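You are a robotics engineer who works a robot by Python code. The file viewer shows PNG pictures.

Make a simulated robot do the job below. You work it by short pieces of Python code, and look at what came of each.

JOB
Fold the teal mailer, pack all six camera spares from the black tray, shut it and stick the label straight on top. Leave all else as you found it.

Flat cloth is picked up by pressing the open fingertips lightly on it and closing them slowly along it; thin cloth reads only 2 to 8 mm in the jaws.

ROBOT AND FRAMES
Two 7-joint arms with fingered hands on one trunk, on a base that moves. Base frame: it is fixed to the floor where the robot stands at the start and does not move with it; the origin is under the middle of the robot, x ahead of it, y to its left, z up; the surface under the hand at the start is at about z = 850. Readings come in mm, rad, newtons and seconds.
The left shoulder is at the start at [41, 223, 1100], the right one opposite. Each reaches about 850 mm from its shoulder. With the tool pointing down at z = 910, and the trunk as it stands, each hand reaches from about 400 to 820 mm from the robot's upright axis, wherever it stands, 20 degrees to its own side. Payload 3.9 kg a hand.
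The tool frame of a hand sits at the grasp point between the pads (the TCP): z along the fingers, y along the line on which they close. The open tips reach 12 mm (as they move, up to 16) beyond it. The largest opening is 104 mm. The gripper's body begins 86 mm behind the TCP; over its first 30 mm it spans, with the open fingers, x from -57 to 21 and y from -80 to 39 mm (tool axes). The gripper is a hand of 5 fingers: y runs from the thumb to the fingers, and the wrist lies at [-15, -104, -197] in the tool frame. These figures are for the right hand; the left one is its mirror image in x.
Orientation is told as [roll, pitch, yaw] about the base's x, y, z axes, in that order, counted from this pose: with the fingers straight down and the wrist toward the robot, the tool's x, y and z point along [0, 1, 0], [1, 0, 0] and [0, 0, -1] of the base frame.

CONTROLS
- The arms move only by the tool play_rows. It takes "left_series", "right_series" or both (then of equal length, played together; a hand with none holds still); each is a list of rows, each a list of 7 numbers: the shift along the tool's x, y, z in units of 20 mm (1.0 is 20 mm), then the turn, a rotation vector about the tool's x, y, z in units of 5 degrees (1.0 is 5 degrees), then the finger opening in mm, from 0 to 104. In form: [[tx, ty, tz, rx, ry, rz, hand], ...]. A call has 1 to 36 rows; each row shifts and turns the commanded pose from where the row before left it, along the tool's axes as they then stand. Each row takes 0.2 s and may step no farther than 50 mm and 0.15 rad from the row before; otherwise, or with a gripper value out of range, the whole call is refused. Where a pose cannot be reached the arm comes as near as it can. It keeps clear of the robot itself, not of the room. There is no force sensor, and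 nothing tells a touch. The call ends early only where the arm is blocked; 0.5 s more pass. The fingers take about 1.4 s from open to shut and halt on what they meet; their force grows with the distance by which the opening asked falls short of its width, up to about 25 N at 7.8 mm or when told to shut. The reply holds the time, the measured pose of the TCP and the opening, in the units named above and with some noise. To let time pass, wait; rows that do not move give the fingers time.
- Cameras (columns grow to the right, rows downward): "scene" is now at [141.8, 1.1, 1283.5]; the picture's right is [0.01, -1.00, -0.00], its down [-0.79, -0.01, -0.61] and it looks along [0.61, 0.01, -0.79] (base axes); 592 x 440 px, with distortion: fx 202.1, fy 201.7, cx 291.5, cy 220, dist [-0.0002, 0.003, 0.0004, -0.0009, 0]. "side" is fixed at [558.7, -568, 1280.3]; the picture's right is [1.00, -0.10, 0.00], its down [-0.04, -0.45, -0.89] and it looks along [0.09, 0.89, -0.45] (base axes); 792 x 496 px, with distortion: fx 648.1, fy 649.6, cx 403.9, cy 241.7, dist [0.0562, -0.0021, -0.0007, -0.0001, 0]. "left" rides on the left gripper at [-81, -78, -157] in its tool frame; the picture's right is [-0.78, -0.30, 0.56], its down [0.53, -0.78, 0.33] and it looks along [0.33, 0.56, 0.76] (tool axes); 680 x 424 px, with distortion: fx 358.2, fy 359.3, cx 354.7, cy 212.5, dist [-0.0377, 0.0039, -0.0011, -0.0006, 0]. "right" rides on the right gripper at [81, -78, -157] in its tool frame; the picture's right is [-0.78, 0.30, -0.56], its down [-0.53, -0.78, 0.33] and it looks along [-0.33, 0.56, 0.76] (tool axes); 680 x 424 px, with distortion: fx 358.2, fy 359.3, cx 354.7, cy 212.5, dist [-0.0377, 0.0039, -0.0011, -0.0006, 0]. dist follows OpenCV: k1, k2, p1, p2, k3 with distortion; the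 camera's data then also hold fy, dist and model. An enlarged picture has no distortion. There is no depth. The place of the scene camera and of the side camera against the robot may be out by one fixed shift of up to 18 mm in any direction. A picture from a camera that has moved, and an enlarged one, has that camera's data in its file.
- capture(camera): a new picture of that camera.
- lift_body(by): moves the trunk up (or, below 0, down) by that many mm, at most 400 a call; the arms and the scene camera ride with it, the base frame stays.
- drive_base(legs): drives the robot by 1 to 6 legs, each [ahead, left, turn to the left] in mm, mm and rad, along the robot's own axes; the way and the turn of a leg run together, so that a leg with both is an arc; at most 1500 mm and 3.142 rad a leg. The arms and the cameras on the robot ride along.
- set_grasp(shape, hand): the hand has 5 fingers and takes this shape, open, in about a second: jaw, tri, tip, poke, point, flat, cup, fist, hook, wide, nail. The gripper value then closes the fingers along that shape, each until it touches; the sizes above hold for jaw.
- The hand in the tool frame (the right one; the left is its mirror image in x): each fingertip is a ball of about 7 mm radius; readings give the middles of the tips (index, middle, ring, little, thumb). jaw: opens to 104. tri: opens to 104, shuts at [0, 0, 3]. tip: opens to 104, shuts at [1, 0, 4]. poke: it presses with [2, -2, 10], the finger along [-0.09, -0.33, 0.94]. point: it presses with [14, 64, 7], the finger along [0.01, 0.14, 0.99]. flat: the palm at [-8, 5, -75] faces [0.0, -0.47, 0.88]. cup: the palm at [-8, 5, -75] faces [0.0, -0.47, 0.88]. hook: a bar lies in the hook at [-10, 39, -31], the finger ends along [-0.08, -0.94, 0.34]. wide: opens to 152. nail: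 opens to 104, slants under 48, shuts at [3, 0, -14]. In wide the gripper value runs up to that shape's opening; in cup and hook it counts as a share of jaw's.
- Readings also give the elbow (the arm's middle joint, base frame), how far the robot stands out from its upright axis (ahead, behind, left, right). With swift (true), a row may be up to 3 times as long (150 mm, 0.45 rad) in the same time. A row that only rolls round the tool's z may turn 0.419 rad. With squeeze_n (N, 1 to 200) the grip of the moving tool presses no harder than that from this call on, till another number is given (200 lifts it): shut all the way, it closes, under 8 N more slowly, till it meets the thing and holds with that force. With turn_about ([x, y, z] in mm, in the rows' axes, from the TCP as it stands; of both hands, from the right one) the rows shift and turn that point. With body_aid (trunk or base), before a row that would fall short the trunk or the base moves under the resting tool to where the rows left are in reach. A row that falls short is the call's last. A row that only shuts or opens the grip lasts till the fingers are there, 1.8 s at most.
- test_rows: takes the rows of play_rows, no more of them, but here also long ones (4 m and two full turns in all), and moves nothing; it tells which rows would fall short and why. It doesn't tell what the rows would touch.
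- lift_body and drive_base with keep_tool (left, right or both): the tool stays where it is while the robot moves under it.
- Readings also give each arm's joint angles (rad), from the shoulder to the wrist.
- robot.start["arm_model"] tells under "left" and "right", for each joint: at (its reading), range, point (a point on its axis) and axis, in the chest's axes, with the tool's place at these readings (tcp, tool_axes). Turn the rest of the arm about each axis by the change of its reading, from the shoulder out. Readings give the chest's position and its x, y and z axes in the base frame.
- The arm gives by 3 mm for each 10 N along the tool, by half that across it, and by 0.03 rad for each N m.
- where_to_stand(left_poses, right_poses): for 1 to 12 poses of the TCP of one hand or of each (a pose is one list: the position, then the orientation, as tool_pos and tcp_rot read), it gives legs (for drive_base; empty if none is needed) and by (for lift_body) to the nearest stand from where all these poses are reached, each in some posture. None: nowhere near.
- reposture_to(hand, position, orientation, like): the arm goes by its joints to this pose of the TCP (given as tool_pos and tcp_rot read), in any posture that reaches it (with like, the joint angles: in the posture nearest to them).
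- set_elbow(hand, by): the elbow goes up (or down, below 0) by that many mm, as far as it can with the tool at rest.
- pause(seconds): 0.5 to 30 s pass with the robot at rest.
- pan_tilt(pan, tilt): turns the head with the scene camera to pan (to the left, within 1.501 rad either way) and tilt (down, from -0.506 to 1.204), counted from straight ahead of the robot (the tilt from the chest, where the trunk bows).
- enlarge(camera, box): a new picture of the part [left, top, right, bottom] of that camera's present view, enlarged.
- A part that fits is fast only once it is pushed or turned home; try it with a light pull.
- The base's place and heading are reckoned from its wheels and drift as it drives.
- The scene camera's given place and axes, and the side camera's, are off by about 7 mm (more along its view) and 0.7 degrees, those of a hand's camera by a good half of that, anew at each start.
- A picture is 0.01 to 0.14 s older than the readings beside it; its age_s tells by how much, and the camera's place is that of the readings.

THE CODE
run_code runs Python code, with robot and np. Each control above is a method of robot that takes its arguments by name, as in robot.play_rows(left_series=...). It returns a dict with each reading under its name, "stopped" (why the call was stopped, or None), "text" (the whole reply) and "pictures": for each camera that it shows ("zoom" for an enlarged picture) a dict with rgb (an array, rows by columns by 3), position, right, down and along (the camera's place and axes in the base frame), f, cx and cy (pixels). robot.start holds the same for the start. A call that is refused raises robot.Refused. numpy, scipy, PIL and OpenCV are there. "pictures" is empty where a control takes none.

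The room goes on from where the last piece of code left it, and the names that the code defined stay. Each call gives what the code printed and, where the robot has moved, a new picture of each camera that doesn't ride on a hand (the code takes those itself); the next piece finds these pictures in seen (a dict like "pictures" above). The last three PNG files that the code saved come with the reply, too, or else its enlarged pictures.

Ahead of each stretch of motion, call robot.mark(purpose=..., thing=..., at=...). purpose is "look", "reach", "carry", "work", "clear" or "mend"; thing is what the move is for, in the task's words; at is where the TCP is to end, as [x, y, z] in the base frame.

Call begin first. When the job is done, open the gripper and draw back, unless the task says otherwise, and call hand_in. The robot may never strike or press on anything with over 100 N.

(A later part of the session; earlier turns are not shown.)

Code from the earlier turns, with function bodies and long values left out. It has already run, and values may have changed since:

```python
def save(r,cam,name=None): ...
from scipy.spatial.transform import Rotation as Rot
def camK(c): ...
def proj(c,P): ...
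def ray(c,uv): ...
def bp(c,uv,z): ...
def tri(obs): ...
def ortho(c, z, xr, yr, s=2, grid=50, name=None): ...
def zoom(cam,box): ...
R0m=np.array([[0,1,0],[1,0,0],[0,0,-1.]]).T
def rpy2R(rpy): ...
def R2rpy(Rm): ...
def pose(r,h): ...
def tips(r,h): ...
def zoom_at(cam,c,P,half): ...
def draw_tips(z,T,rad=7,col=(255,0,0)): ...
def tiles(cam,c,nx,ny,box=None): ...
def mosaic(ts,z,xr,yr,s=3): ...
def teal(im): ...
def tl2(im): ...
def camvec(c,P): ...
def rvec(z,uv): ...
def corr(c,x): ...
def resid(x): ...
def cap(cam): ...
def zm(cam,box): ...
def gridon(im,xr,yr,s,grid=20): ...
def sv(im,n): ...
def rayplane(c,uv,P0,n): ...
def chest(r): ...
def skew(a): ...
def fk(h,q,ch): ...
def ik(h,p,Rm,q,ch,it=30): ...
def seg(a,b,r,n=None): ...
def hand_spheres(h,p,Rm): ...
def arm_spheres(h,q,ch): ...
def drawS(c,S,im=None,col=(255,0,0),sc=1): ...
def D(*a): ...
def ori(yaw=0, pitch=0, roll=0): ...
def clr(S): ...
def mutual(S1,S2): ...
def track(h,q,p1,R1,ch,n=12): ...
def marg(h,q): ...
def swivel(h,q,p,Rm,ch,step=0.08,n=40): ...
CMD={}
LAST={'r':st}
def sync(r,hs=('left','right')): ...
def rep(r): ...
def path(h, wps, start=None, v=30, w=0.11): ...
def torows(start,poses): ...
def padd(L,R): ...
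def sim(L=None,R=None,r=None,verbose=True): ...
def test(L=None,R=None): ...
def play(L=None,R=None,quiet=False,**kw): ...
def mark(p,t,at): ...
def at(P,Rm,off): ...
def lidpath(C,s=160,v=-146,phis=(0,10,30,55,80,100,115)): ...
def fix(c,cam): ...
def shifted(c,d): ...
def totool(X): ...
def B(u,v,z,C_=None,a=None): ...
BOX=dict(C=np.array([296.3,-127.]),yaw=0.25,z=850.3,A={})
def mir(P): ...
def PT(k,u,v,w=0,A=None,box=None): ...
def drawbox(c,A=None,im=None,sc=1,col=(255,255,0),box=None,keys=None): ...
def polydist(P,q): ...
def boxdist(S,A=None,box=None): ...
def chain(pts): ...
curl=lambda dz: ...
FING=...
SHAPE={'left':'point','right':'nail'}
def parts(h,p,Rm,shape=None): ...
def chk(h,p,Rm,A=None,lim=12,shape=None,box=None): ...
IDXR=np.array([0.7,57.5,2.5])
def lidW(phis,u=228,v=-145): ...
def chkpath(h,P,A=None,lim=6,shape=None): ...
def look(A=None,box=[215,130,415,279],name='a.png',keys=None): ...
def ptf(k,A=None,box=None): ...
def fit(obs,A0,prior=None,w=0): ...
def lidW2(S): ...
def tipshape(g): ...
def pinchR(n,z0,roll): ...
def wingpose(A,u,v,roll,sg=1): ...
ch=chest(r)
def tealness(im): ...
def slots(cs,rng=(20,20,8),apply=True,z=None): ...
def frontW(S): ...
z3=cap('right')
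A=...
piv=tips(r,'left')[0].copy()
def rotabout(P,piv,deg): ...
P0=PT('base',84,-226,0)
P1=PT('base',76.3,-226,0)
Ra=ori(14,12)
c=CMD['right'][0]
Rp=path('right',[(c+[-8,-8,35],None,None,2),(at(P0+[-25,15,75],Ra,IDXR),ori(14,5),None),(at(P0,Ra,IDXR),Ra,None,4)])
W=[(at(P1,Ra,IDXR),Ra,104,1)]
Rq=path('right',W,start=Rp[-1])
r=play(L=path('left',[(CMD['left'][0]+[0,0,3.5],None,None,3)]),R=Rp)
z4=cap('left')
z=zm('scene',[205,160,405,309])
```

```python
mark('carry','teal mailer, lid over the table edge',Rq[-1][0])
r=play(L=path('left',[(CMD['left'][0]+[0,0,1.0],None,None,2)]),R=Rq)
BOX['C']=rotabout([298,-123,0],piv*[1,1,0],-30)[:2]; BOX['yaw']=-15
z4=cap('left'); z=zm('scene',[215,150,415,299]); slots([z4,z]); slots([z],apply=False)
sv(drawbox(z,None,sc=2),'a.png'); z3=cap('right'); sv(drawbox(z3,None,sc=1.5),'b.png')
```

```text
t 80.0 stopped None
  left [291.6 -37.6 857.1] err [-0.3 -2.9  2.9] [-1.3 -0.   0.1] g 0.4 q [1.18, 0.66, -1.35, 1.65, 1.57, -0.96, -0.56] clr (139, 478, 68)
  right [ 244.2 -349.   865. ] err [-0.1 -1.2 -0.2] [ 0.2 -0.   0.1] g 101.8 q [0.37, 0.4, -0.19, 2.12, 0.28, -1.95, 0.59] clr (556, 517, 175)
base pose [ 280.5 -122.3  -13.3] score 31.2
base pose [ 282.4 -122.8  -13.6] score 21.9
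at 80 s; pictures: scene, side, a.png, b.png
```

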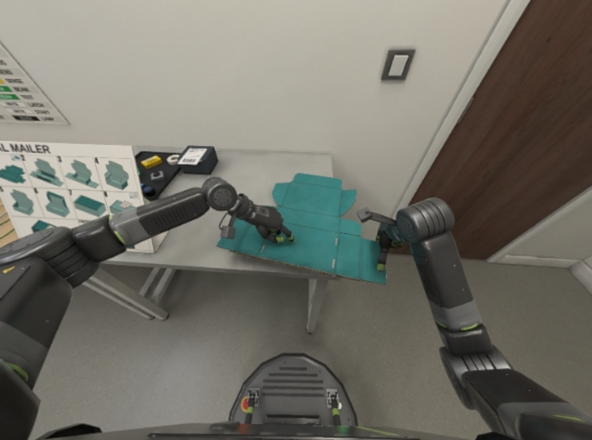

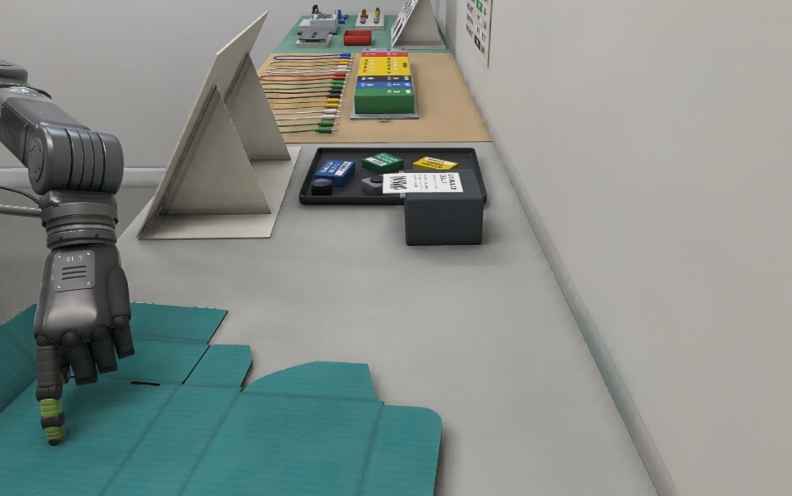

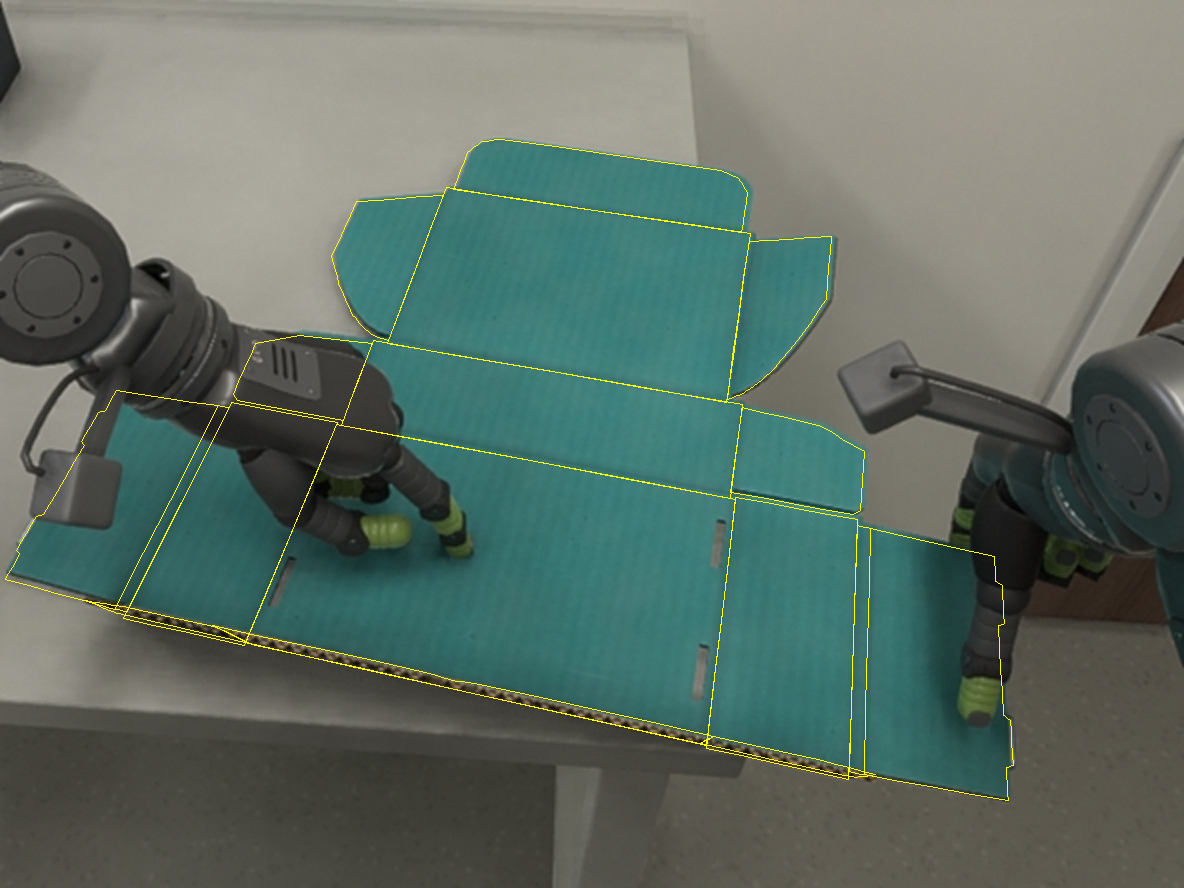

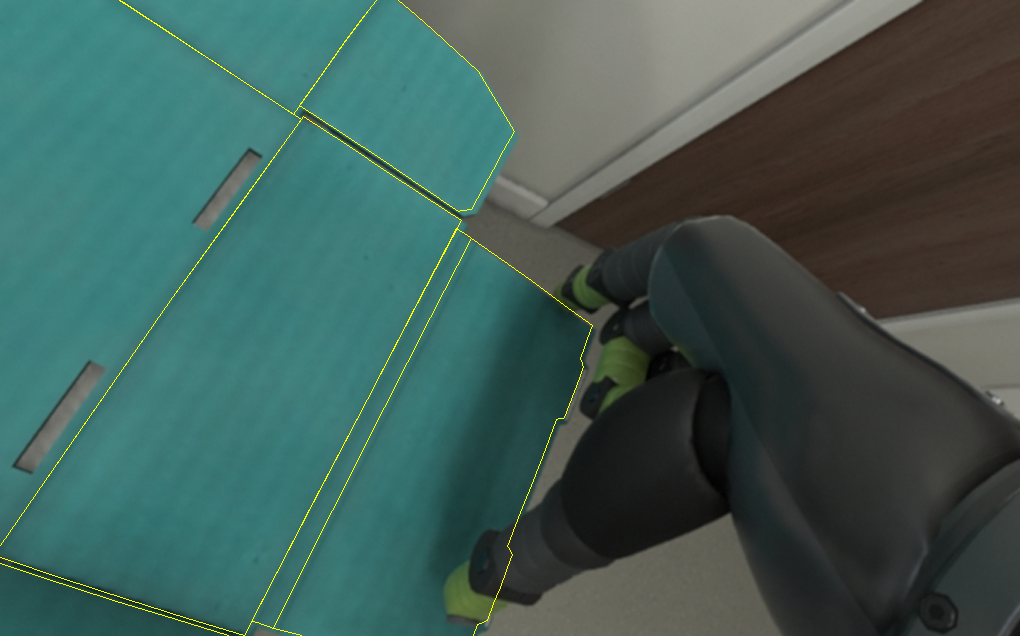

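```python
BOX['C']=np.array([281.3,-123.]); BOX['yaw']=-13.5; BOX['A'].update(front=65,back=4,lid=-1,wR=33)
def jawshape(g):
    t=np.clip(g/104,0,1.5); L=lambda a,b:tuple(np.array(a,float)*(1-t)+np.array(b,float)*t)
    fs=[chain([(6,22,-80,10),L((6,30,-36,9),(6,52,-40,9)),L((6,18,-13,8),(6,57,-15,8)),L((6,7,4,7),(6,58.5,3,7))]),
        chain([(-12,24,-82,10),L((-11,34,-38,9),(-11,62,-44,9)),L((-11,20,-13,8),(-11,63,-16,8)),L((-11,7,4,7),(-11.5,59,4,7))]),
        chain([(-29,18,-80,10),L((-28,30,-39,9),(-28,55,-44,9)),L((-27,19,-16,8),(-28,60,-19,8)),L((-27,8,0,7),(-28,60,0,7))]),
        chain([(-45,8,-80,10),L((-43,20,-45,9),(-44,38,-50,9)),L((-42,16,-27,8),(-43,48,-33,8)),L((-42,10,-12,7),(-43,57,-19,7))])]
    return dict(index=fs[0],mid=fs[1],ring=fs[2],little=fs[3],thumb=chain([(0,-48,-95,18),L((0,-38,-46,12),(0,-55,-50,12)),L((0,-22,-18,9.5),(0,-57,-22,9.5)),L((0,-8,3,8),(0,-59.6,2.4,8))]))
for g in range(0,153): FING['j%d'%g]=jawshape(g)
MIDL=np.array([11.9,58.4,4.1])
RL6=ori(-13.5,0); pL6=at(PT('base',-6,-38,1.0),RL6,MIDL)
def lidW3(S):
    W=[]
    for ph,u,v,wn,yw,pt in S:
        P=PT('lid',u,v,wn,{'back':ph,'lid':2}); Rm=ori(BOX['yaw']+yw,pt); W.append((at(P,Rm,IDXR),Rm,104))
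    return W
S=[(2,245,-135,-22,78,-48),(2,245,-92,-20,78,-48),(14,243,-92,-12,80,-50),(30,232,-84,-12,84,-52),(55,212,-78,-11,90,-48),(80,195,-75,-9.5,95,-35),(105,185,-75,-8.5,98,-18),(125,180,-75,-8.5,98,-8),(138,178,-75,-8.5,98,-5)]
W=lidW3(S); r=LAST['r']; qq=np.array(r['right_joint angles'])
ql,e,_=track('left',np.array(r['left_joint angles']),pL6,RL6,ch); print(ql.round(2)); SL=np.vstack([arm_spheres('left',ql,ch)]+list(parts('left',pL6,RL6,'j104').values()))
for s,(p,Rm,g) in zip(S,W):
    qq,e,_=track('right',qq,p,Rm,ch); A={'back':s[0],'lid':2}
    print(s[0],qq.round(2),round(e),chk('right',p,Rm,A,8),'| L',[x for x in chk('left',pL6,RL6,A,8,'j104') if 'base' not in x and 'table' not in x],mutual(np.vstack([arm_spheres('right',qq,ch)]+list(parts('right',p,Rm).values())),SL))
```

```text
[ 1.02  0.24 -1.42  2.    0.4  -1.66  1.32]
2 [ 1.01  0.33  0.16  0.13  1.57 -1.42 -2.01] 21 [] | L ['thumb[7/20]-front 3'] 119
2 [ 1.01  0.26  0.15  0.16  1.56 -1.36 -1.99] 19 ['index[16/18]-lid 7', 'index[16/18]-wR 7'] | L ['thumb[7/20]-front 3'] 98
14 [ 1.08  0.24  0.76  0.16  0.95 -1.48 -1.96] 12 ['index[16/18]-lid -0', 'index[16/18]-wR -0'] | L ['thumb[7/20]-front 3'] 105
30 [ 1.12  0.23  0.83  0.16  0.88 -1.59 -1.92] 2 ['index[14/18]-lid -2', 'index[14/18]-wR -2'] | L ['thumb[7/20]-front 3'] 105
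55 [ 0.95 -0.02  0.8   0.88  0.88 -1.91 -1.57] 0 ['index[13/18]-lid -3', 'index[13/18]-wR -3'] | L ['thumb[7/20]-front 3'] 29
80 [ 0.79  0.02  0.46  1.27  1.07 -1.98 -1.28] 0 ['index[12/18]-lid -1', 'index[12/18]-wR -1'] | L ['thumb[7/20]-front 3'] 49
105 [ 0.7   0.16  0.13  1.56  1.16 -1.98 -1.03] 0 ['index[18/18]-lid 0', 'index[12/18]-wR 8'] | L ['thumb[7/20]-front 3'] 72
125 [ 0.65  0.24 -0.02  1.73  1.15 -1.98 -0.89] 0 ['index[18/18]-lid 0'] | L ['thumb[7/20]-front 3'] 39
138 [ 0.6   0.24 -0.05  1.8   1.12 -1.99 -0.87] 0 ['index[18/18]-lid 0'] | L ['index[0/20]-lid 0', 'mid[0/21]-lid -3', 'ring[0/20]-lid 3', 'thumb[7/20]-front 3', 'body[4/41]-lid -8', 'body[2/41]-tuck -29'] 18
at 80 s; pictures: none, as the robot has not moved
```

```python
pL6=at(PT('base',-9,-38,1.0),RL6,MIDL)
S=[(2,243,-135,-24,64,-42),(2,243,-92,-22,64,-42),(14,241,-92,-13,66,-44),(30,230,-85,-13,72,-48),(55,210,-80,-12,80,-45),(80,195,-80,-10,86,-32),(105,182,-78,-8.5,86,-18),(125,172,-75,-8.5,84,-10),(140,165,-75,-8.5,84,-6)]
W=lidW3(S); qq=np.array(r['right_joint angles'])
for s,(p,Rm,g) in zip(S,W):
    qq,e,_=track('right',qq,p,Rm,ch); A={'back':s[0],'lid':2}
    print(s[0],qq.round(2),round(e),chk('right',p,Rm,A,8),mutual(np.vstack([arm_spheres('right',qq,ch)]+list(parts('right',p,Rm).values())),SL))
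c=CMD['right'][0]
Rp=path('right',[(c+[22,-22,22],ori(-8,10),None,2),([350,-410,885],ori(22,-10),None,5),W[0]+(5,),W[1]+(3,)])
chkpath('right',Rp); Rq=path('right',W[2:],start=Rp[-1],v=18); test(R=Rp+Rq)
```

```text
2 [ 0.71  0.37 -0.08  0.71  1.78 -1.1  -1.66] 0 [] 142
2 [ 0.7   0.32 -0.11  0.76  1.75 -1.02 -1.62] 0 ['index[14/18]-lid 6', 'index[9/18]-wR 6', 'body[26/41]-iR -4'] 130
14 [ 0.69  0.35 -0.12  0.89  1.75 -1.05 -1.51] 0 ['index[16/18]-lid -1', 'index[9/18]-wR -3', 'curl[3/53]-wR 8', 'body[11/41]-wR 6'] 138
30 [ 0.69  0.36 -0.11  0.96  1.81 -1.15 -1.49] 0 ['index[14/18]-lid -4', 'index[13/18]-wR -4', 'body[11/41]-wR 5'] 141
55 [ 0.64  0.44 -0.15  1.21  1.8  -1.23 -1.29] 0 ['index[13/18]-lid -6', 'index[13/18]-wR -6', 'body[11/41]-wR 4'] 160
80 [ 0.64  0.57 -0.25  1.48  1.7  -1.31 -1.02] 0 ['index[13/18]-lid -4', 'index[13/18]-wR -4', 'thumb[20/20]-eBR 8', 'body[11/41]-wR 7'] 116
105 [ 0.64  0.67 -0.35  1.75  1.54 -1.35 -0.73] 0 ['index[18/18]-lid 0', 'index[12/18]-wR 3'] 72
125 [ 0.63  0.71 -0.42  1.9   1.41 -1.37 -0.55] 0 ['index[18/18]-lid 0'] 39
140 [ 0.61  0.71 -0.46  1.94  1.35 -1.39 -0.5 ] 0 ['index[18/18]-lid 0'] 18
   right 0 ['index[18/18]-iR 6']
   right 18 ['body[26/41]-iR 4']
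   right 19 ['body[26/41]-iR -2']
   right 20 ['body[26/41]-iR -4']
every row is in reach
right fingertips at the last pose, as now bent (base frame): [[273.0, -198.0, 916.0], [259.0, -264.0, 958.0], [273.0, -273.0, 967.0], [283.0, -278.0, 973.0], [234.0, -308.0, 904.0]]
at 80 s; pictures: scene, side
```

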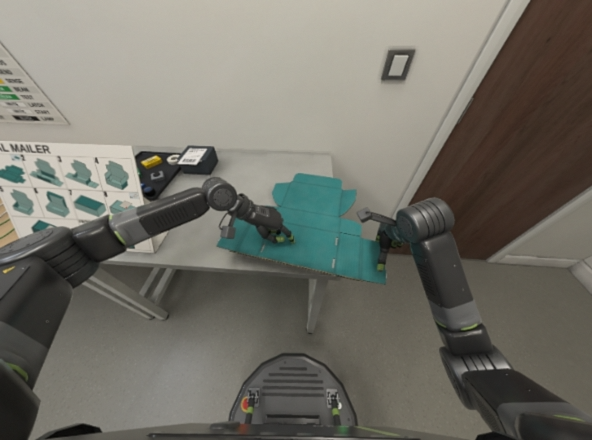

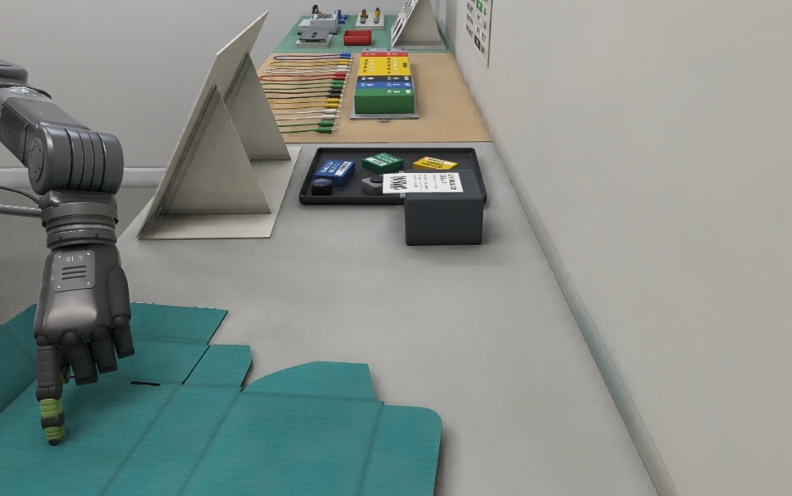

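```python
def ori2(yaw=0,pitch=0,bank=0): return Rot.from_euler('ZXY',np.radians([yaw,bank,pitch])).as_matrix()@R0m
def lidW3(S):
    W=[]
    for ph,u,v,wn,yw,pt,bk in S:
        P=PT('lid',u,v,wn,{'back':ph,'lid':2}); Rm=ori2(BOX['yaw']+yw,pt,bk); W.append((at(P,Rm,IDXR),Rm,104))
    return W
S=[(2,243,-135,-24,68,-44,14),(2,243,-92,-22,68,-44,14),(14,241,-92,-13,70,-47,10),(30,230,-87,-12,76,-52,3),(55,210,-82,-11,82,-47,0),(80,195,-80,-10,86,-32,0),(105,182,-78,-8.5,86,-18,0),(125,172,-75,-8.5,86,-12,0),(140,165,-75,-8.5,88,-10,0)]
W=lidW3(S); qq=np.array(r['right_joint angles'])
for s,(p,Rm,g) in zip(S,W):
    qq,e,_=track('right',qq,p,Rm,ch); A={'back':s[0],'lid':2}
    print(s[0],qq.round(2),round(e),chk('right',p,Rm,A,8),mutual(np.vstack([arm_spheres('right',qq,ch)]+list(parts('right',p,Rm).values())),SL))
c=CMD['right'][0]
Rp=path('right',[(c+[22,-22,22],ori(-8,10),None,2),([350,-410,885],ori(22,-10),None,5),W[0]+(5,),W[1]+(3,)])
chkpath('right',Rp); Rq=path('right',W[2:],start=Rp[-1],v=18); test(R=Rp+Rq)
```

```text
2 [ 1.01  0.33  0.02  0.1   1.71 -1.32 -1.76] 1 [] 117
2 [ 1.06  0.27 -0.01  0.04  1.73 -1.26 -1.79] 3 ['index[14/18]-lid 8', 'index[14/18]-wR 8'] 97
14 [ 1.11  0.28 -0.1   0.04  1.83 -1.33 -1.83] 14 ['index[16/18]-lid -0', 'index[16/18]-wR -0'] 101
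30 [ 1.14  0.29 -0.19  0.04  1.95 -1.46 -1.94] 20 ['index[14/18]-lid -2', 'index[14/18]-wR -2'] 102
55 [ 1.24  0.28 -1.1   0.04  2.71 -1.61 -1.91] 53 ['index[13/18]-lid -4', 'index[13/18]-wR -4'] 98
80 [ 1.37  0.23 -1.29  0.04  2.58 -1.71 -1.78] 92 ['index[13/18]-lid -4', 'index[13/18]-wR -4', 'thumb[20/20]-eBR 8', 'body[11/41]-wR 7'] 97
105 [ 1.52  0.22 -0.04  0.04  1.02 -1.69 -1.65] 156 ['index[18/18]-lid 0', 'index[12/18]-wR 3'] 72
125 [ 1.54  0.2   0.28  0.04  0.59 -1.66 -1.59] 186 ['index[18/18]-lid 0'] 39
140 [ 1.39  0.28  1.45  0.04 -0.56 -1.66 -1.59] 157 ['index[18/18]-lid 0'] 18
   right 0 ['index[18/18]-iR 4']
every row is in reach
right fingertips at the last pose, as now bent (base frame): [[273.0, -198.0, 916.0], [263.0, -268.0, 954.0], [277.0, -276.0, 962.0], [287.0, -281.0, 968.0], [242.0, -309.0, 896.0]]
at 80 s; pictures: scene, side
```

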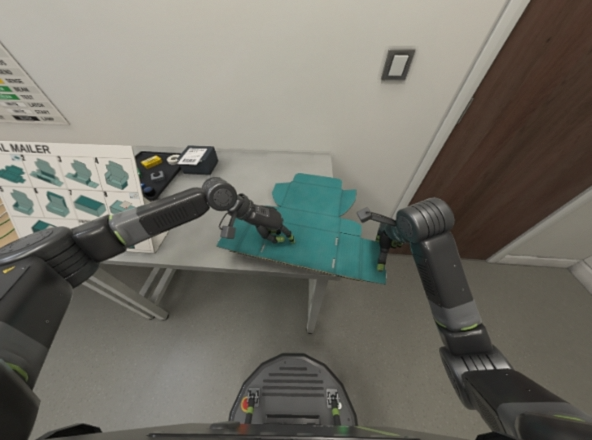

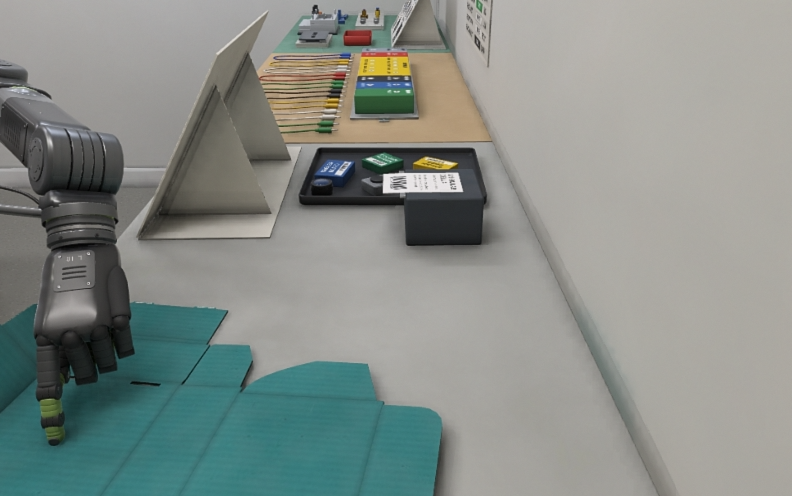

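```python
for yw in (58,62,65):
    for pt,bk in ((-38,8),(-42,10),(-42,16),(-45,16)):
        p,Rm,g=lidW3([(2,238,-92,-22,yw,pt,bk)])[0]
        qq,e,_=track('right',np.array([0.71,0.37,-0.08,0.71,1.78,-1.1,-1.66]),p,Rm,ch,4); print(yw,pt,bk,qq[3].round(2),round(e),chk('right',p,Rm,{'back':2},15))
```

```text
58 -38 8 0.98 0 ['index[14/18]-lid 1', 'index[2/18]-wR -2', 'curl[2/53]-wR 6', 'body[11/41]-wR 2']
58 -42 10 0.93 0 ['index[14/18]-lid 2', 'index[9/18]-wR 2', 'curl[1/53]-wR 12', 'body[26/41]-iR 8', 'body[11/41]-wR 7']
58 -42 16 0.9 0 ['index[14/18]-lid 2', 'index[9/18]-wR 2', 'curl[2/53]-wR 14', 'body[11/41]-wR 8']
58 -45 16 0.87 0 ['index[14/18]-lid 3', 'index[14/18]-wR 3', 'body[26/41]-iR 5', 'body[11/41]-wR 11']
62 -38 8 0.87 0 ['index[14/18]-lid 1', 'index[3/18]-wR -1', 'curl[2/53]-wR 7', 'body[11/41]-wR 4']
62 -42 10 0.81 0 ['index[14/18]-lid 2', 'index[14/18]-wR 2', 'curl[2/53]-wR 13', 'body[26/41]-iR 8', 'body[11/41]-wR 8']
62 -42 16 0.76 0 ['index[14/18]-lid 3', 'index[14/18]-wR 3', 'body[11/41]-wR 10']
62 -45 16 0.73 0 ['index[14/18]-lid 4', 'index[14/18]-wR 4', 'body[26/41]-iR 5', 'body[11/41]-wR 13']
65 -38 8 0.76 0 ['index[14/18]-lid 1', 'index[3/18]-wR -0', 'curl[2/53]-wR 8', 'body[11/41]-wR 5']
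65 -42 10 0.69 0 ['index[14/18]-lid 3', 'index[14/18]-wR 3', 'curl[2/53]-wR 13', 'body[26/41]-iR 11', 'body[11/41]-wR 10']
65 -42 16 0.64 0 ['index[14/18]-lid 3', 'index[14/18]-wR 3', 'body[11/41]-wR 11']
65 -45 16 0.6 0 ['index[16/18]-lid 4', 'index[16/18]-wR 4', 'body[26/41]-iR 9', 'body[11/41]-wR 14']
at 80 s; pictures: none, as the robot has not moved
```

```python
S=[(2,238,-135,-25,65,-45,16),(2,238,-92,-23,65,-45,16),(14,236,-92,-14,67,-47,12),(30,228,-87,-12,73,-51,4),(55,210,-82,-11,80,-47,0),(80,195,-80,-10,86,-32,0),(105,182,-78,-8.5,86,-18,0),(125,172,-75,-8.5,86,-12,0),(140,165,-75,-8.5,88,-10,0)]
W=lidW3(S)
c=CMD['right'][0]
Rp=path('right',[(c+[22,-22,26],ori(-8,10),None,2),([350,-410,888],ori(22,-10),None,5),W[0]+(5,)])
c=CMD['left'][0]; Lp=path('left',[(c+[0,0,55],None,None,3),(pL6+[0,0,85],RL6,104)])
sim(L=Lp,R=Rp); chkpath('left',Lp[2:])
mark('reach','lid of the teal mailer',W[1][0])
r=play(L=Lp,R=Rp)
r=robot.set_grasp(shape='jaw',hand='left'); SHAPE['left']='j104'; print(r['left_fingertips'])
Lp=path('left',[(pL6+[0,0,12],None,104,4),(pL6,None,104,2)])
r=play(L=Lp); print(r['left_fingertips'],tips(r,'left'))
z4=cap('left'); z=zm('scene',[215,150,415,299]); slots([z4,z])
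sv(drawbox(z,None,sc=2),'a.png'); z3=cap('right'); sv(drawbox(z3,None,sc=1.5),'b.png'); sv(drawbox(z4,None,sc=1.5),'c.png')
```

```text
sim rows 17 card,wall,table,jointmargin,err {'left': [141.0, 476.0, 79.0, 0.28, 0.0], 'right': [559.0, 322.0, 182.0, 0.05, 0.0]} mutual 138
t 84.0 stopped None
  left [ 203.6 -155.2  939.1] err [-0.5  0.6 -1.8] [-0.1 -0.  -0.2] g 0.4 q [1.3, 0.22, -1.42, 2.09, 0.68, -1.75, 1.45] clr (178, 580, 150)
  right [ 450.  -337.9  798.2] err [ 1.6 -0.8  0.7] [0.  0.1 0.2] g 103.8 q [0.77, 0.31, 0.14, 0.54, 1.65, -1.26, -1.52] clr (693, 322, 999)
[[-6.1, 57.3, 2.8], [11.2, 49.9, 5.0], [27.2, 54.6, 1.0], [42.2, 47.4, -15.7], [-1.5, -54.9, 3.4]]
t 86.5 stopped None
  left [ 204.9 -157.2  863.1] err [ 0.8 -1.4  7.2] [-0.4 -1.2 -0.2] g 102.9 q [1.18, 0.25, -1.57, 2.03, 0.48, -1.61, 1.48] clr (173, 582, 72)
  right [ 448.6 -337.6  798.6] err [ 0.2 -0.5  1.1] [-0.1  0.1  0.1] g 103.8 q [0.77, 0.31, 0.14, 0.53, 1.64, -1.26, -1.52] clr (693, 323, 999)
[[-5.5, 55.9, 3.9], [11.0, 60.4, 3.9], [28.3, 59.3, 0.3], [43.6, 56.3, -18.1], [0.4, -60.6, 0.7]] [[ 257.977 -175.802  860.442]
 [ 266.255 -160.836  860.508]
 [ 269.207 -143.742  864.048]
 [ 269.531 -128.035  882.347]
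 [ 146.146 -142.474  861.066]]
base pose [ 282.4 -123.6  -13.5] score 23.4
at 87 s; pictures: scene, side, a.png, b.png, c.png
```

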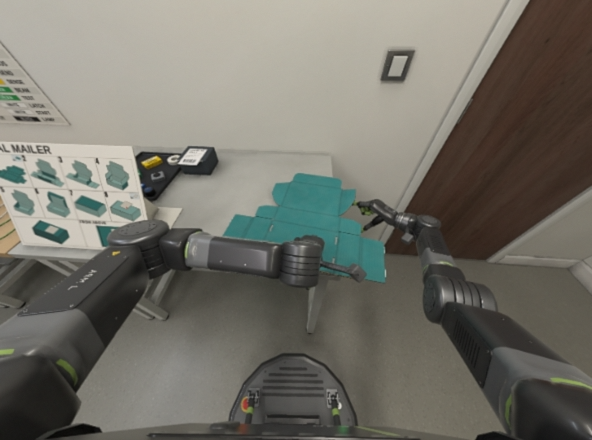

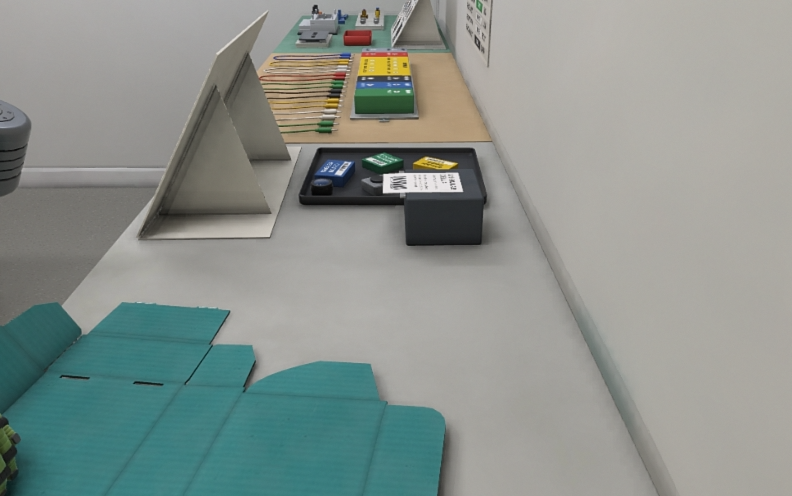

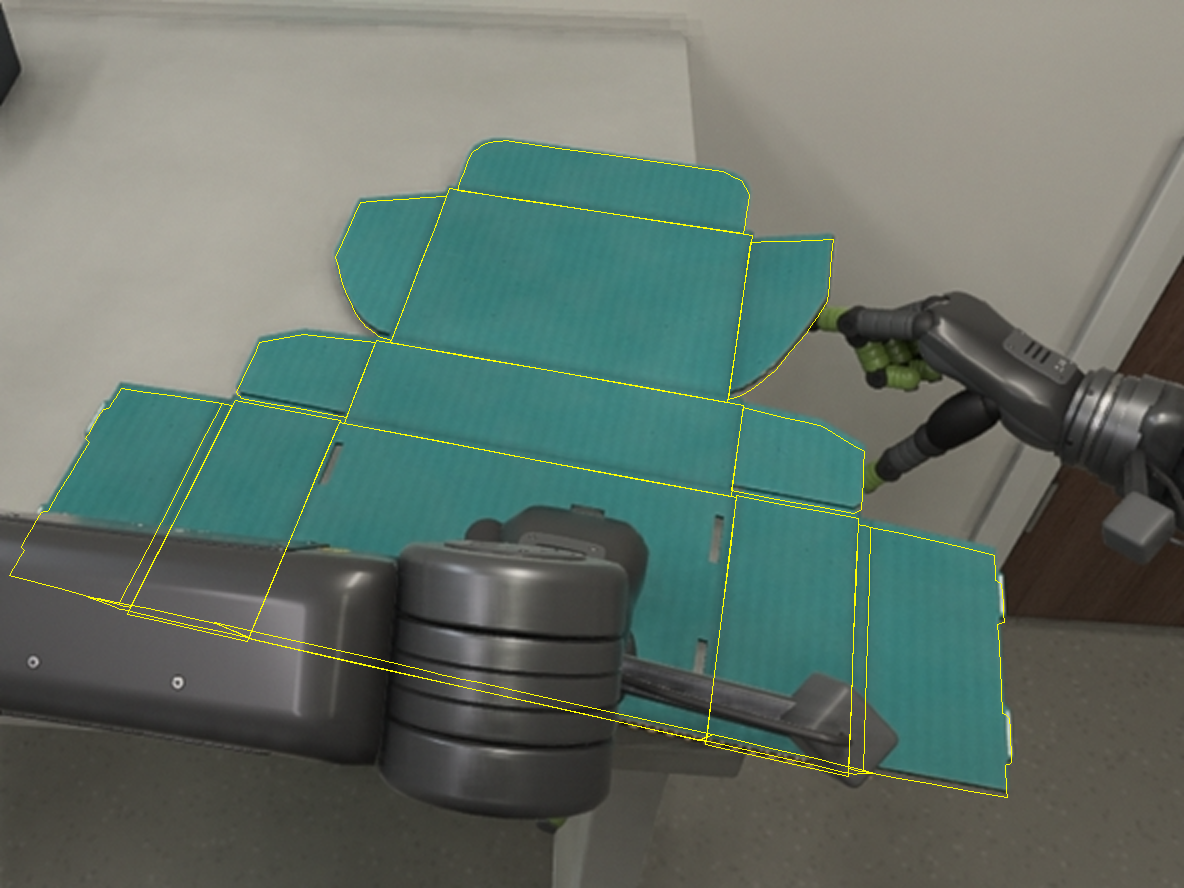

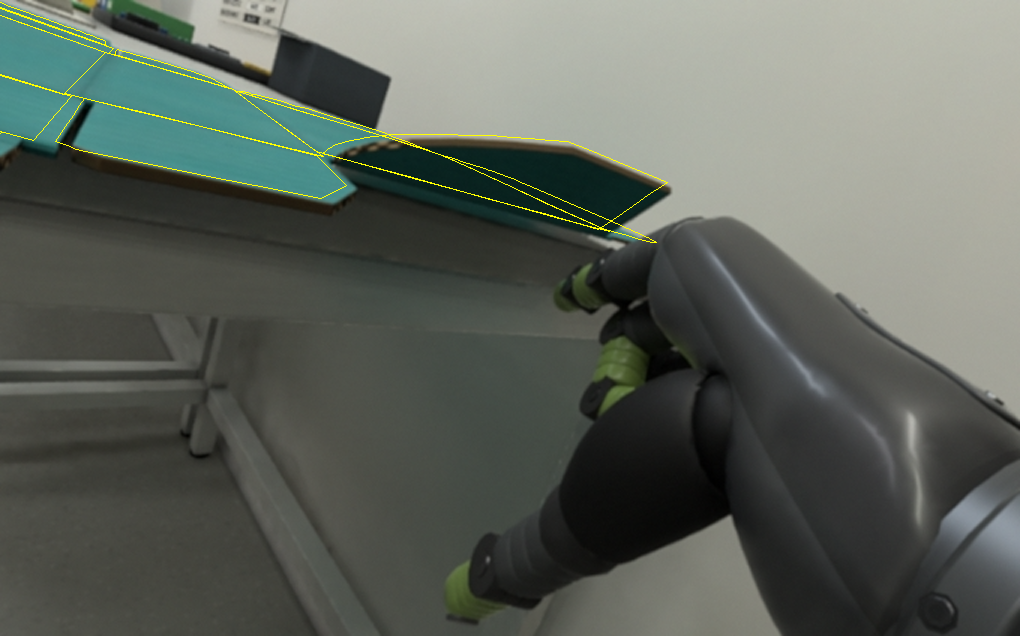

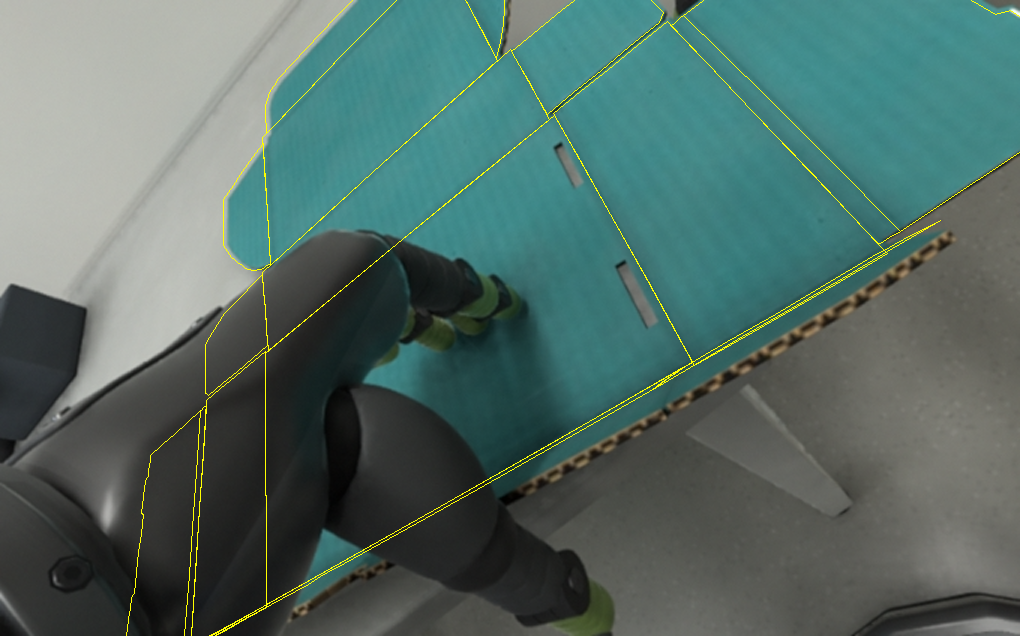

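```python
A=fit([(z4,1.5,[('eFR',-120.5,-179,950,237)])],dict(front=60))
mark('work','back wall of the teal mailer',W[-1][0])
r=play(R=path('right',[W[1]+(3,)]+W[2:5],v=18)); print(r['right_fingertips'][0],tips(r,'left')[:2])
z4=cap('left'); z=zm('scene',[215,130,415,279]); slots([z4,z])
A={'back':55,'lid':4}
sv(drawbox(z,A,sc=2),'a.png'); z3=cap('right'); sv(drawbox(z3,A,sc=1.5),'b.png')
```

```text
{'front': 59.9} rms 0.3 max 0.3
t 89.2 stopped None
  left [ 206.3 -156.5  862.3] err [ 2.2 -0.7  6.4] [-0.4 -1.9  0.3] g 95.2 q [1.18, 0.24, -1.57, 2.03, 0.46, -1.62, 1.49] clr (173, 582, 74)
  right [ 399.4 -279.4  918.5] err [-1.6 -1.6  0.8] [ 0.1  0.  -0.1] g 95.9 q [0.61, 0.3, 0.09, 1.21, 1.62, -1.39, -1.3] clr (616, 375, 999)
[1.0, 58.1, 1.6] [[ 260.265 -175.911  861.229]
 [ 266.144 -158.902  859.909]]
base pose [ 285.6 -123.   -13. ] score 28.4
at 91 s; pictures: scene, side, a.png, b.png
```

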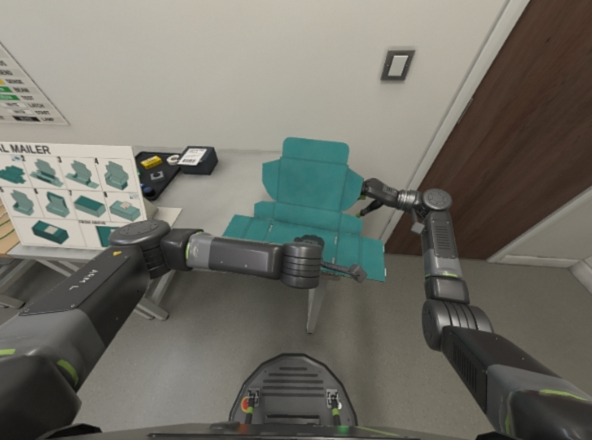

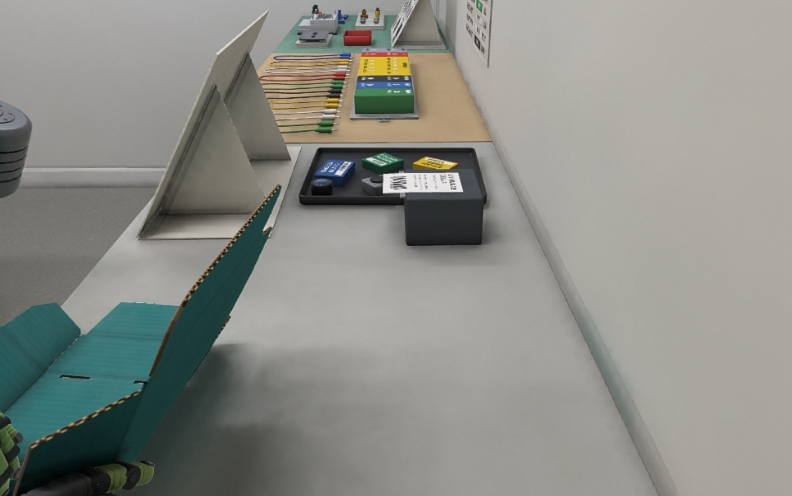

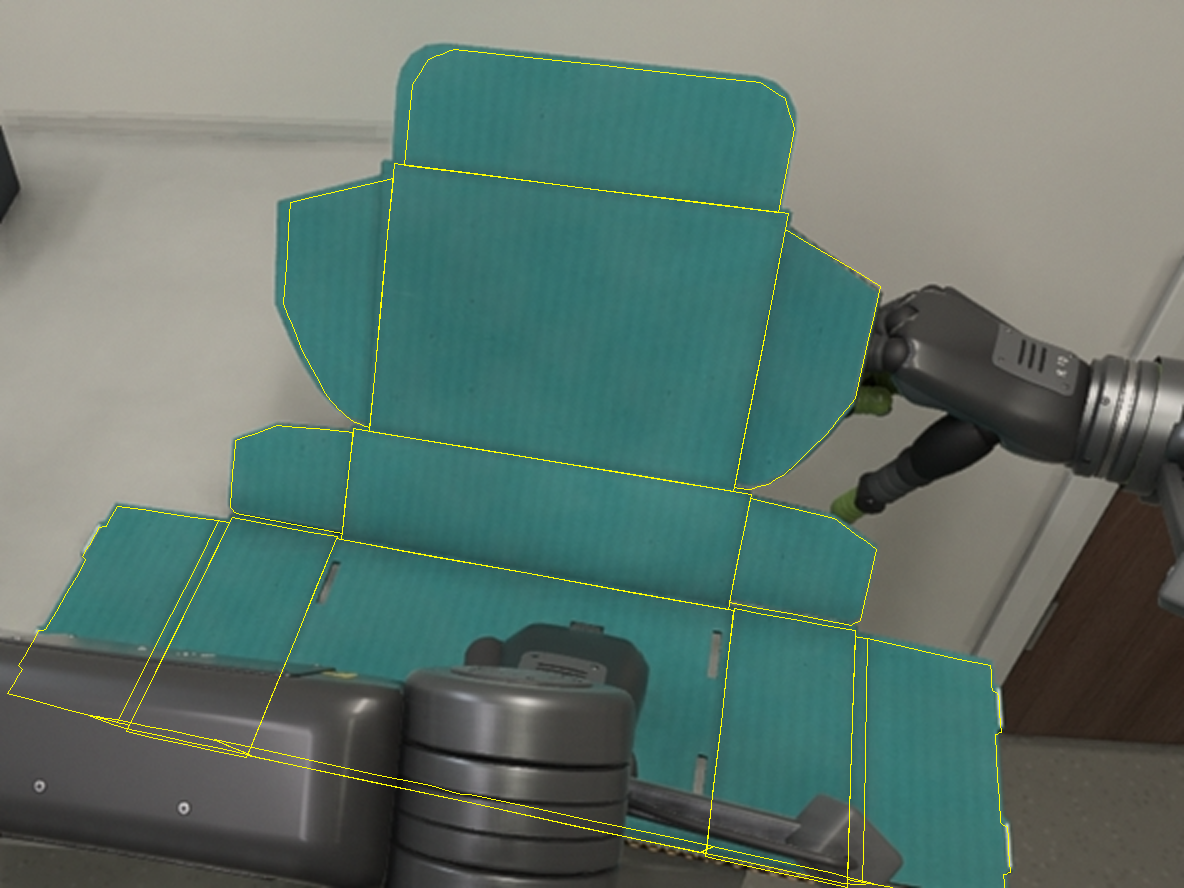

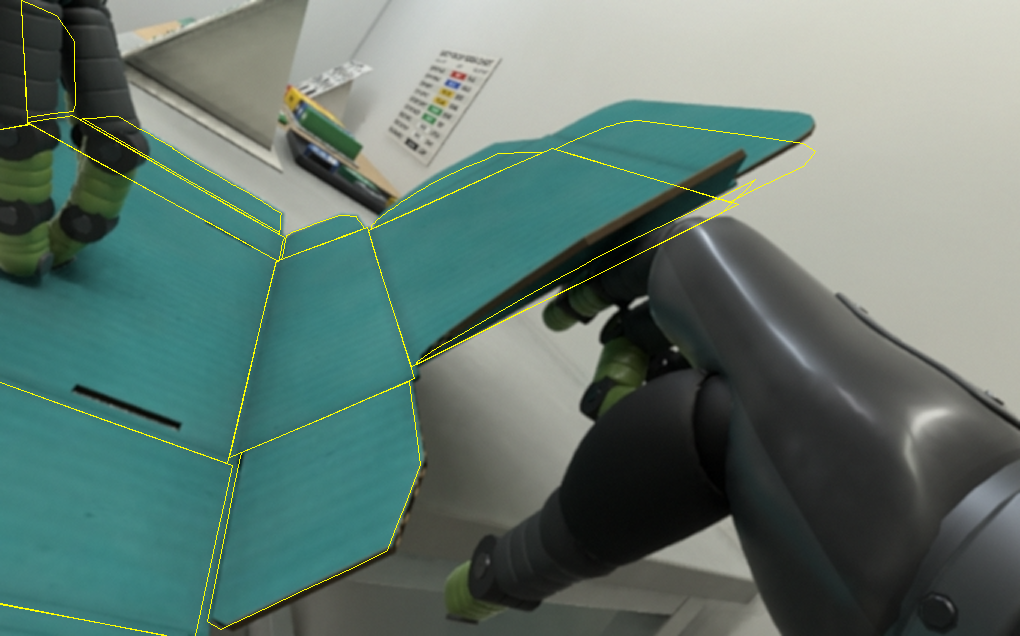

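```python
W=lidW3(S)
Rq=path('right',W[5:8],v=18); sim(R=Rq)
r=play(R=Rq); print(r['right_fingertips'][0],tips(r,'left')[:2])
z4=cap('left'); z=zm('scene',[215,150,415,299]); slots([z4,z],apply=False)
A={'back':122,'lid':6}
sv(drawbox(z,A,sc=2),'a.png'); z3=cap('right'); sv(drawbox(z3,A,sc=1.5),'b.png'); sv(drawbox(z4,A,sc=1.5),'c.png')
```

```text
sim rows 8 card,wall,table,jointmargin,err {'left': [173.0, 582.0, 74.0, 0.38, 0.0], 'right': [553.0, 380.0, 139.0, 0.42, 0.0]} mutual 89
t 95.5 stopped None
  left [ 206.2 -156.2  861.8] err [ 2.1 -0.4  5.9] [-0.4 -1.8  0.3] g 92.2 q [1.18, 0.24, -1.57, 2.03, 0.47, -1.62, 1.49] clr (173, 581, 73)
  right [ 274.6 -257.4  926.8] err [-0.5 -1.7  0.4] [ 0.1 -0.3 -0.3] g 92.2 q [0.55, 0.5, -0.18, 1.86, 1.31, -1.58, -0.68] clr (556, 485, 142)
[0.9, 49.1, 5.2] [[ 260.163 -175.61   860.615]
 [ 267.289 -158.381  860.33 ]]
base pose [ 284.8 -122.9  -13. ] score 27.0
at 98 s; pictures: scene, side, a.png, b.png, c.png
```

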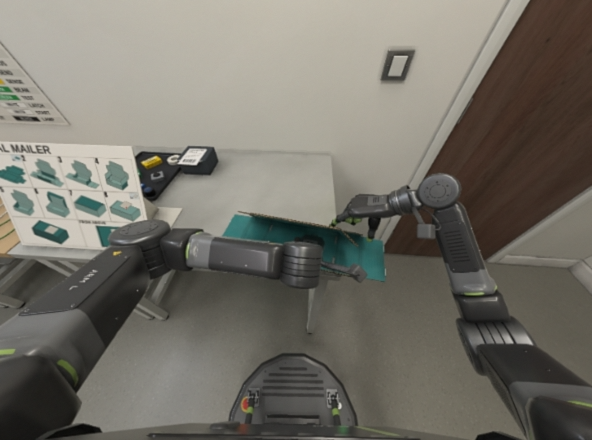

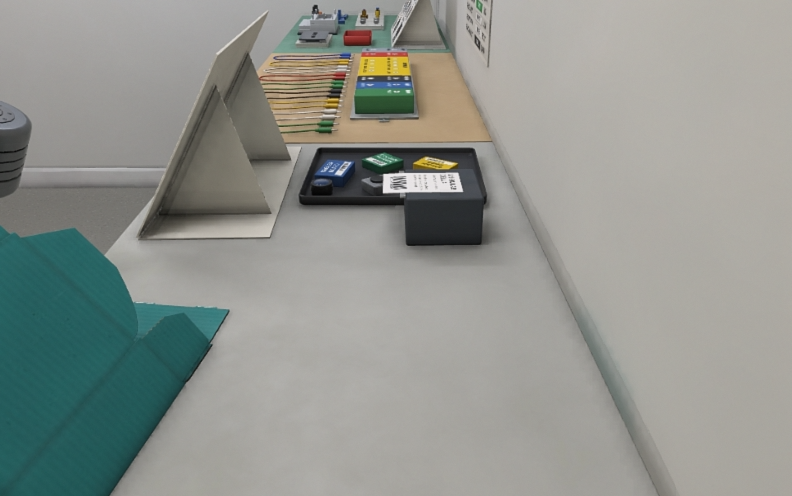

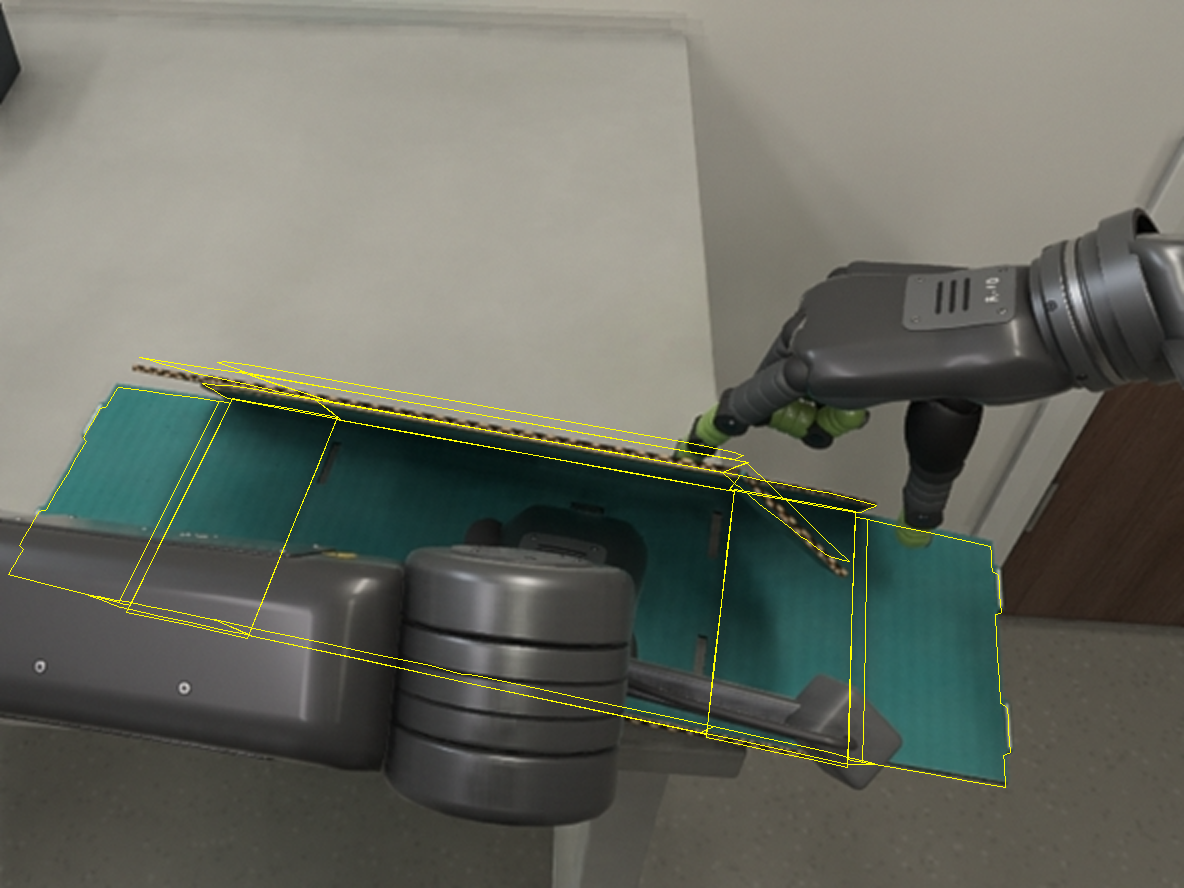

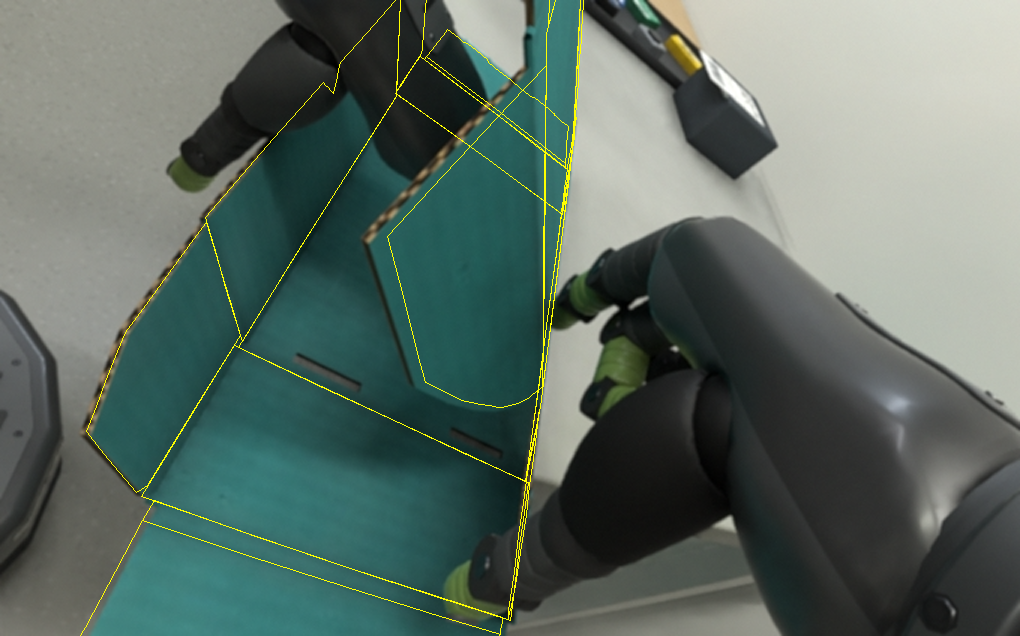

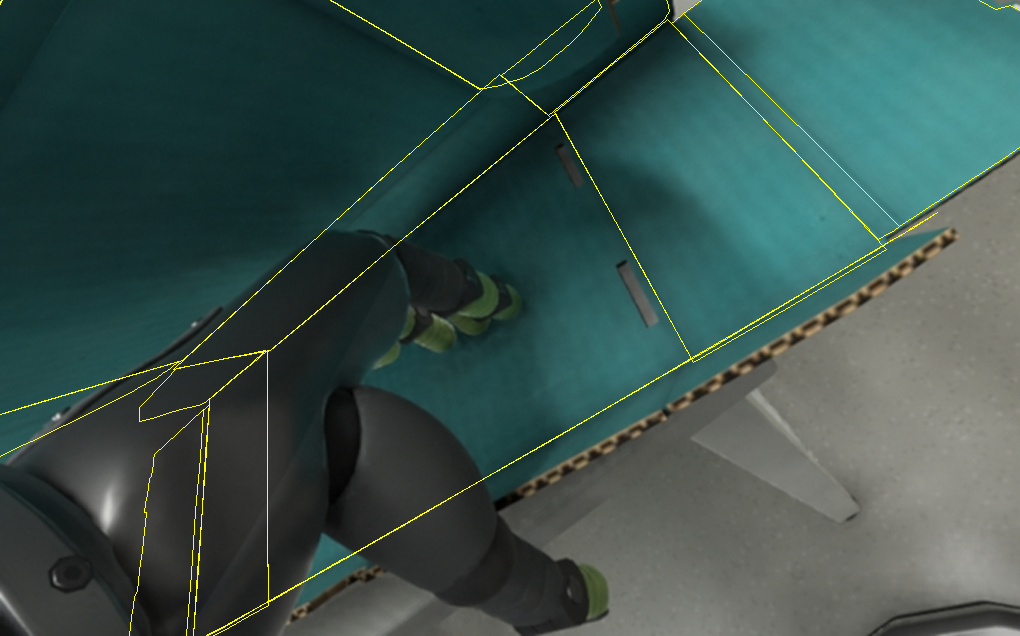

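```python
BOX['C']=np.array([284.6,-123.]); BOX['yaw']=-13.2; BOX['A'].update(front=59)
def backW(S):
    W=[]
    for ph,u,v,yw,pt in S:
        P=PT('back',u,v,-8.5,{'back':ph}); Rm=ori2(BOX['yaw']+yw,pt,0); W.append((at(P,Rm,np.array([0.8,54,3.5])),Rm,104))
    return W
S=[(132,148,-75,88,-6),(141,134,-75,90,0),(149,130,-75,90,3)]
W=backW(S); pl,Rl=pose(r,'left'); SL=np.vstack([arm_spheres('left',np.array(r['left_joint angles']),ch)]+list(parts('left',pl,Rl).values())); qq=np.array(r['right_joint angles'])
for s,(p,Rm,g) in zip(S,W):
    qq,e,_=track('right',qq,p,Rm,ch); A={'back':s[0],'lid':min(0,128-s[0])}
    print(s[0],qq.round(2),round(e),chk('right',p,Rm,A,6),'|',[x for x in chk('left',pl,Rl,A,6) if 'base' not in x and 'table' not in x],mutual(np.vstack([arm_spheres('right',qq,ch)]+list(parts('right',p,Rm).values())),SL))
```

```text
132 [ 0.62  0.49 -0.28  1.78  1.25 -1.63 -0.7 ] 0 ['index[18/18]-back 6', 'index[18/18]-lid 0'] | ['thumb[9/20]-front 5'] 34
141 [ 0.67  0.48 -0.36  1.73  1.2  -1.67 -0.71] 0 ['index[18/18]-back 1', 'index[18/18]-lid 2'] | ['mid[10/21]-lid 4', 'thumb[9/20]-front 5'] 34
149 [ 0.69  0.47 -0.39  1.74  1.16 -1.69 -0.68] 0 ['index[18/18]-back 1', 'index[18/18]-lid 4'] | ['index[0/20]-lid 6', 'mid[10/21]-lid -4', 'ring[10/20]-lid 1', 'thumb[9/20]-front 5', 'body[18/41]-lid 6', 'body[2/41]-tuck 5'] 30
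at 98 s; pictures: none, as the robot has not moved
```

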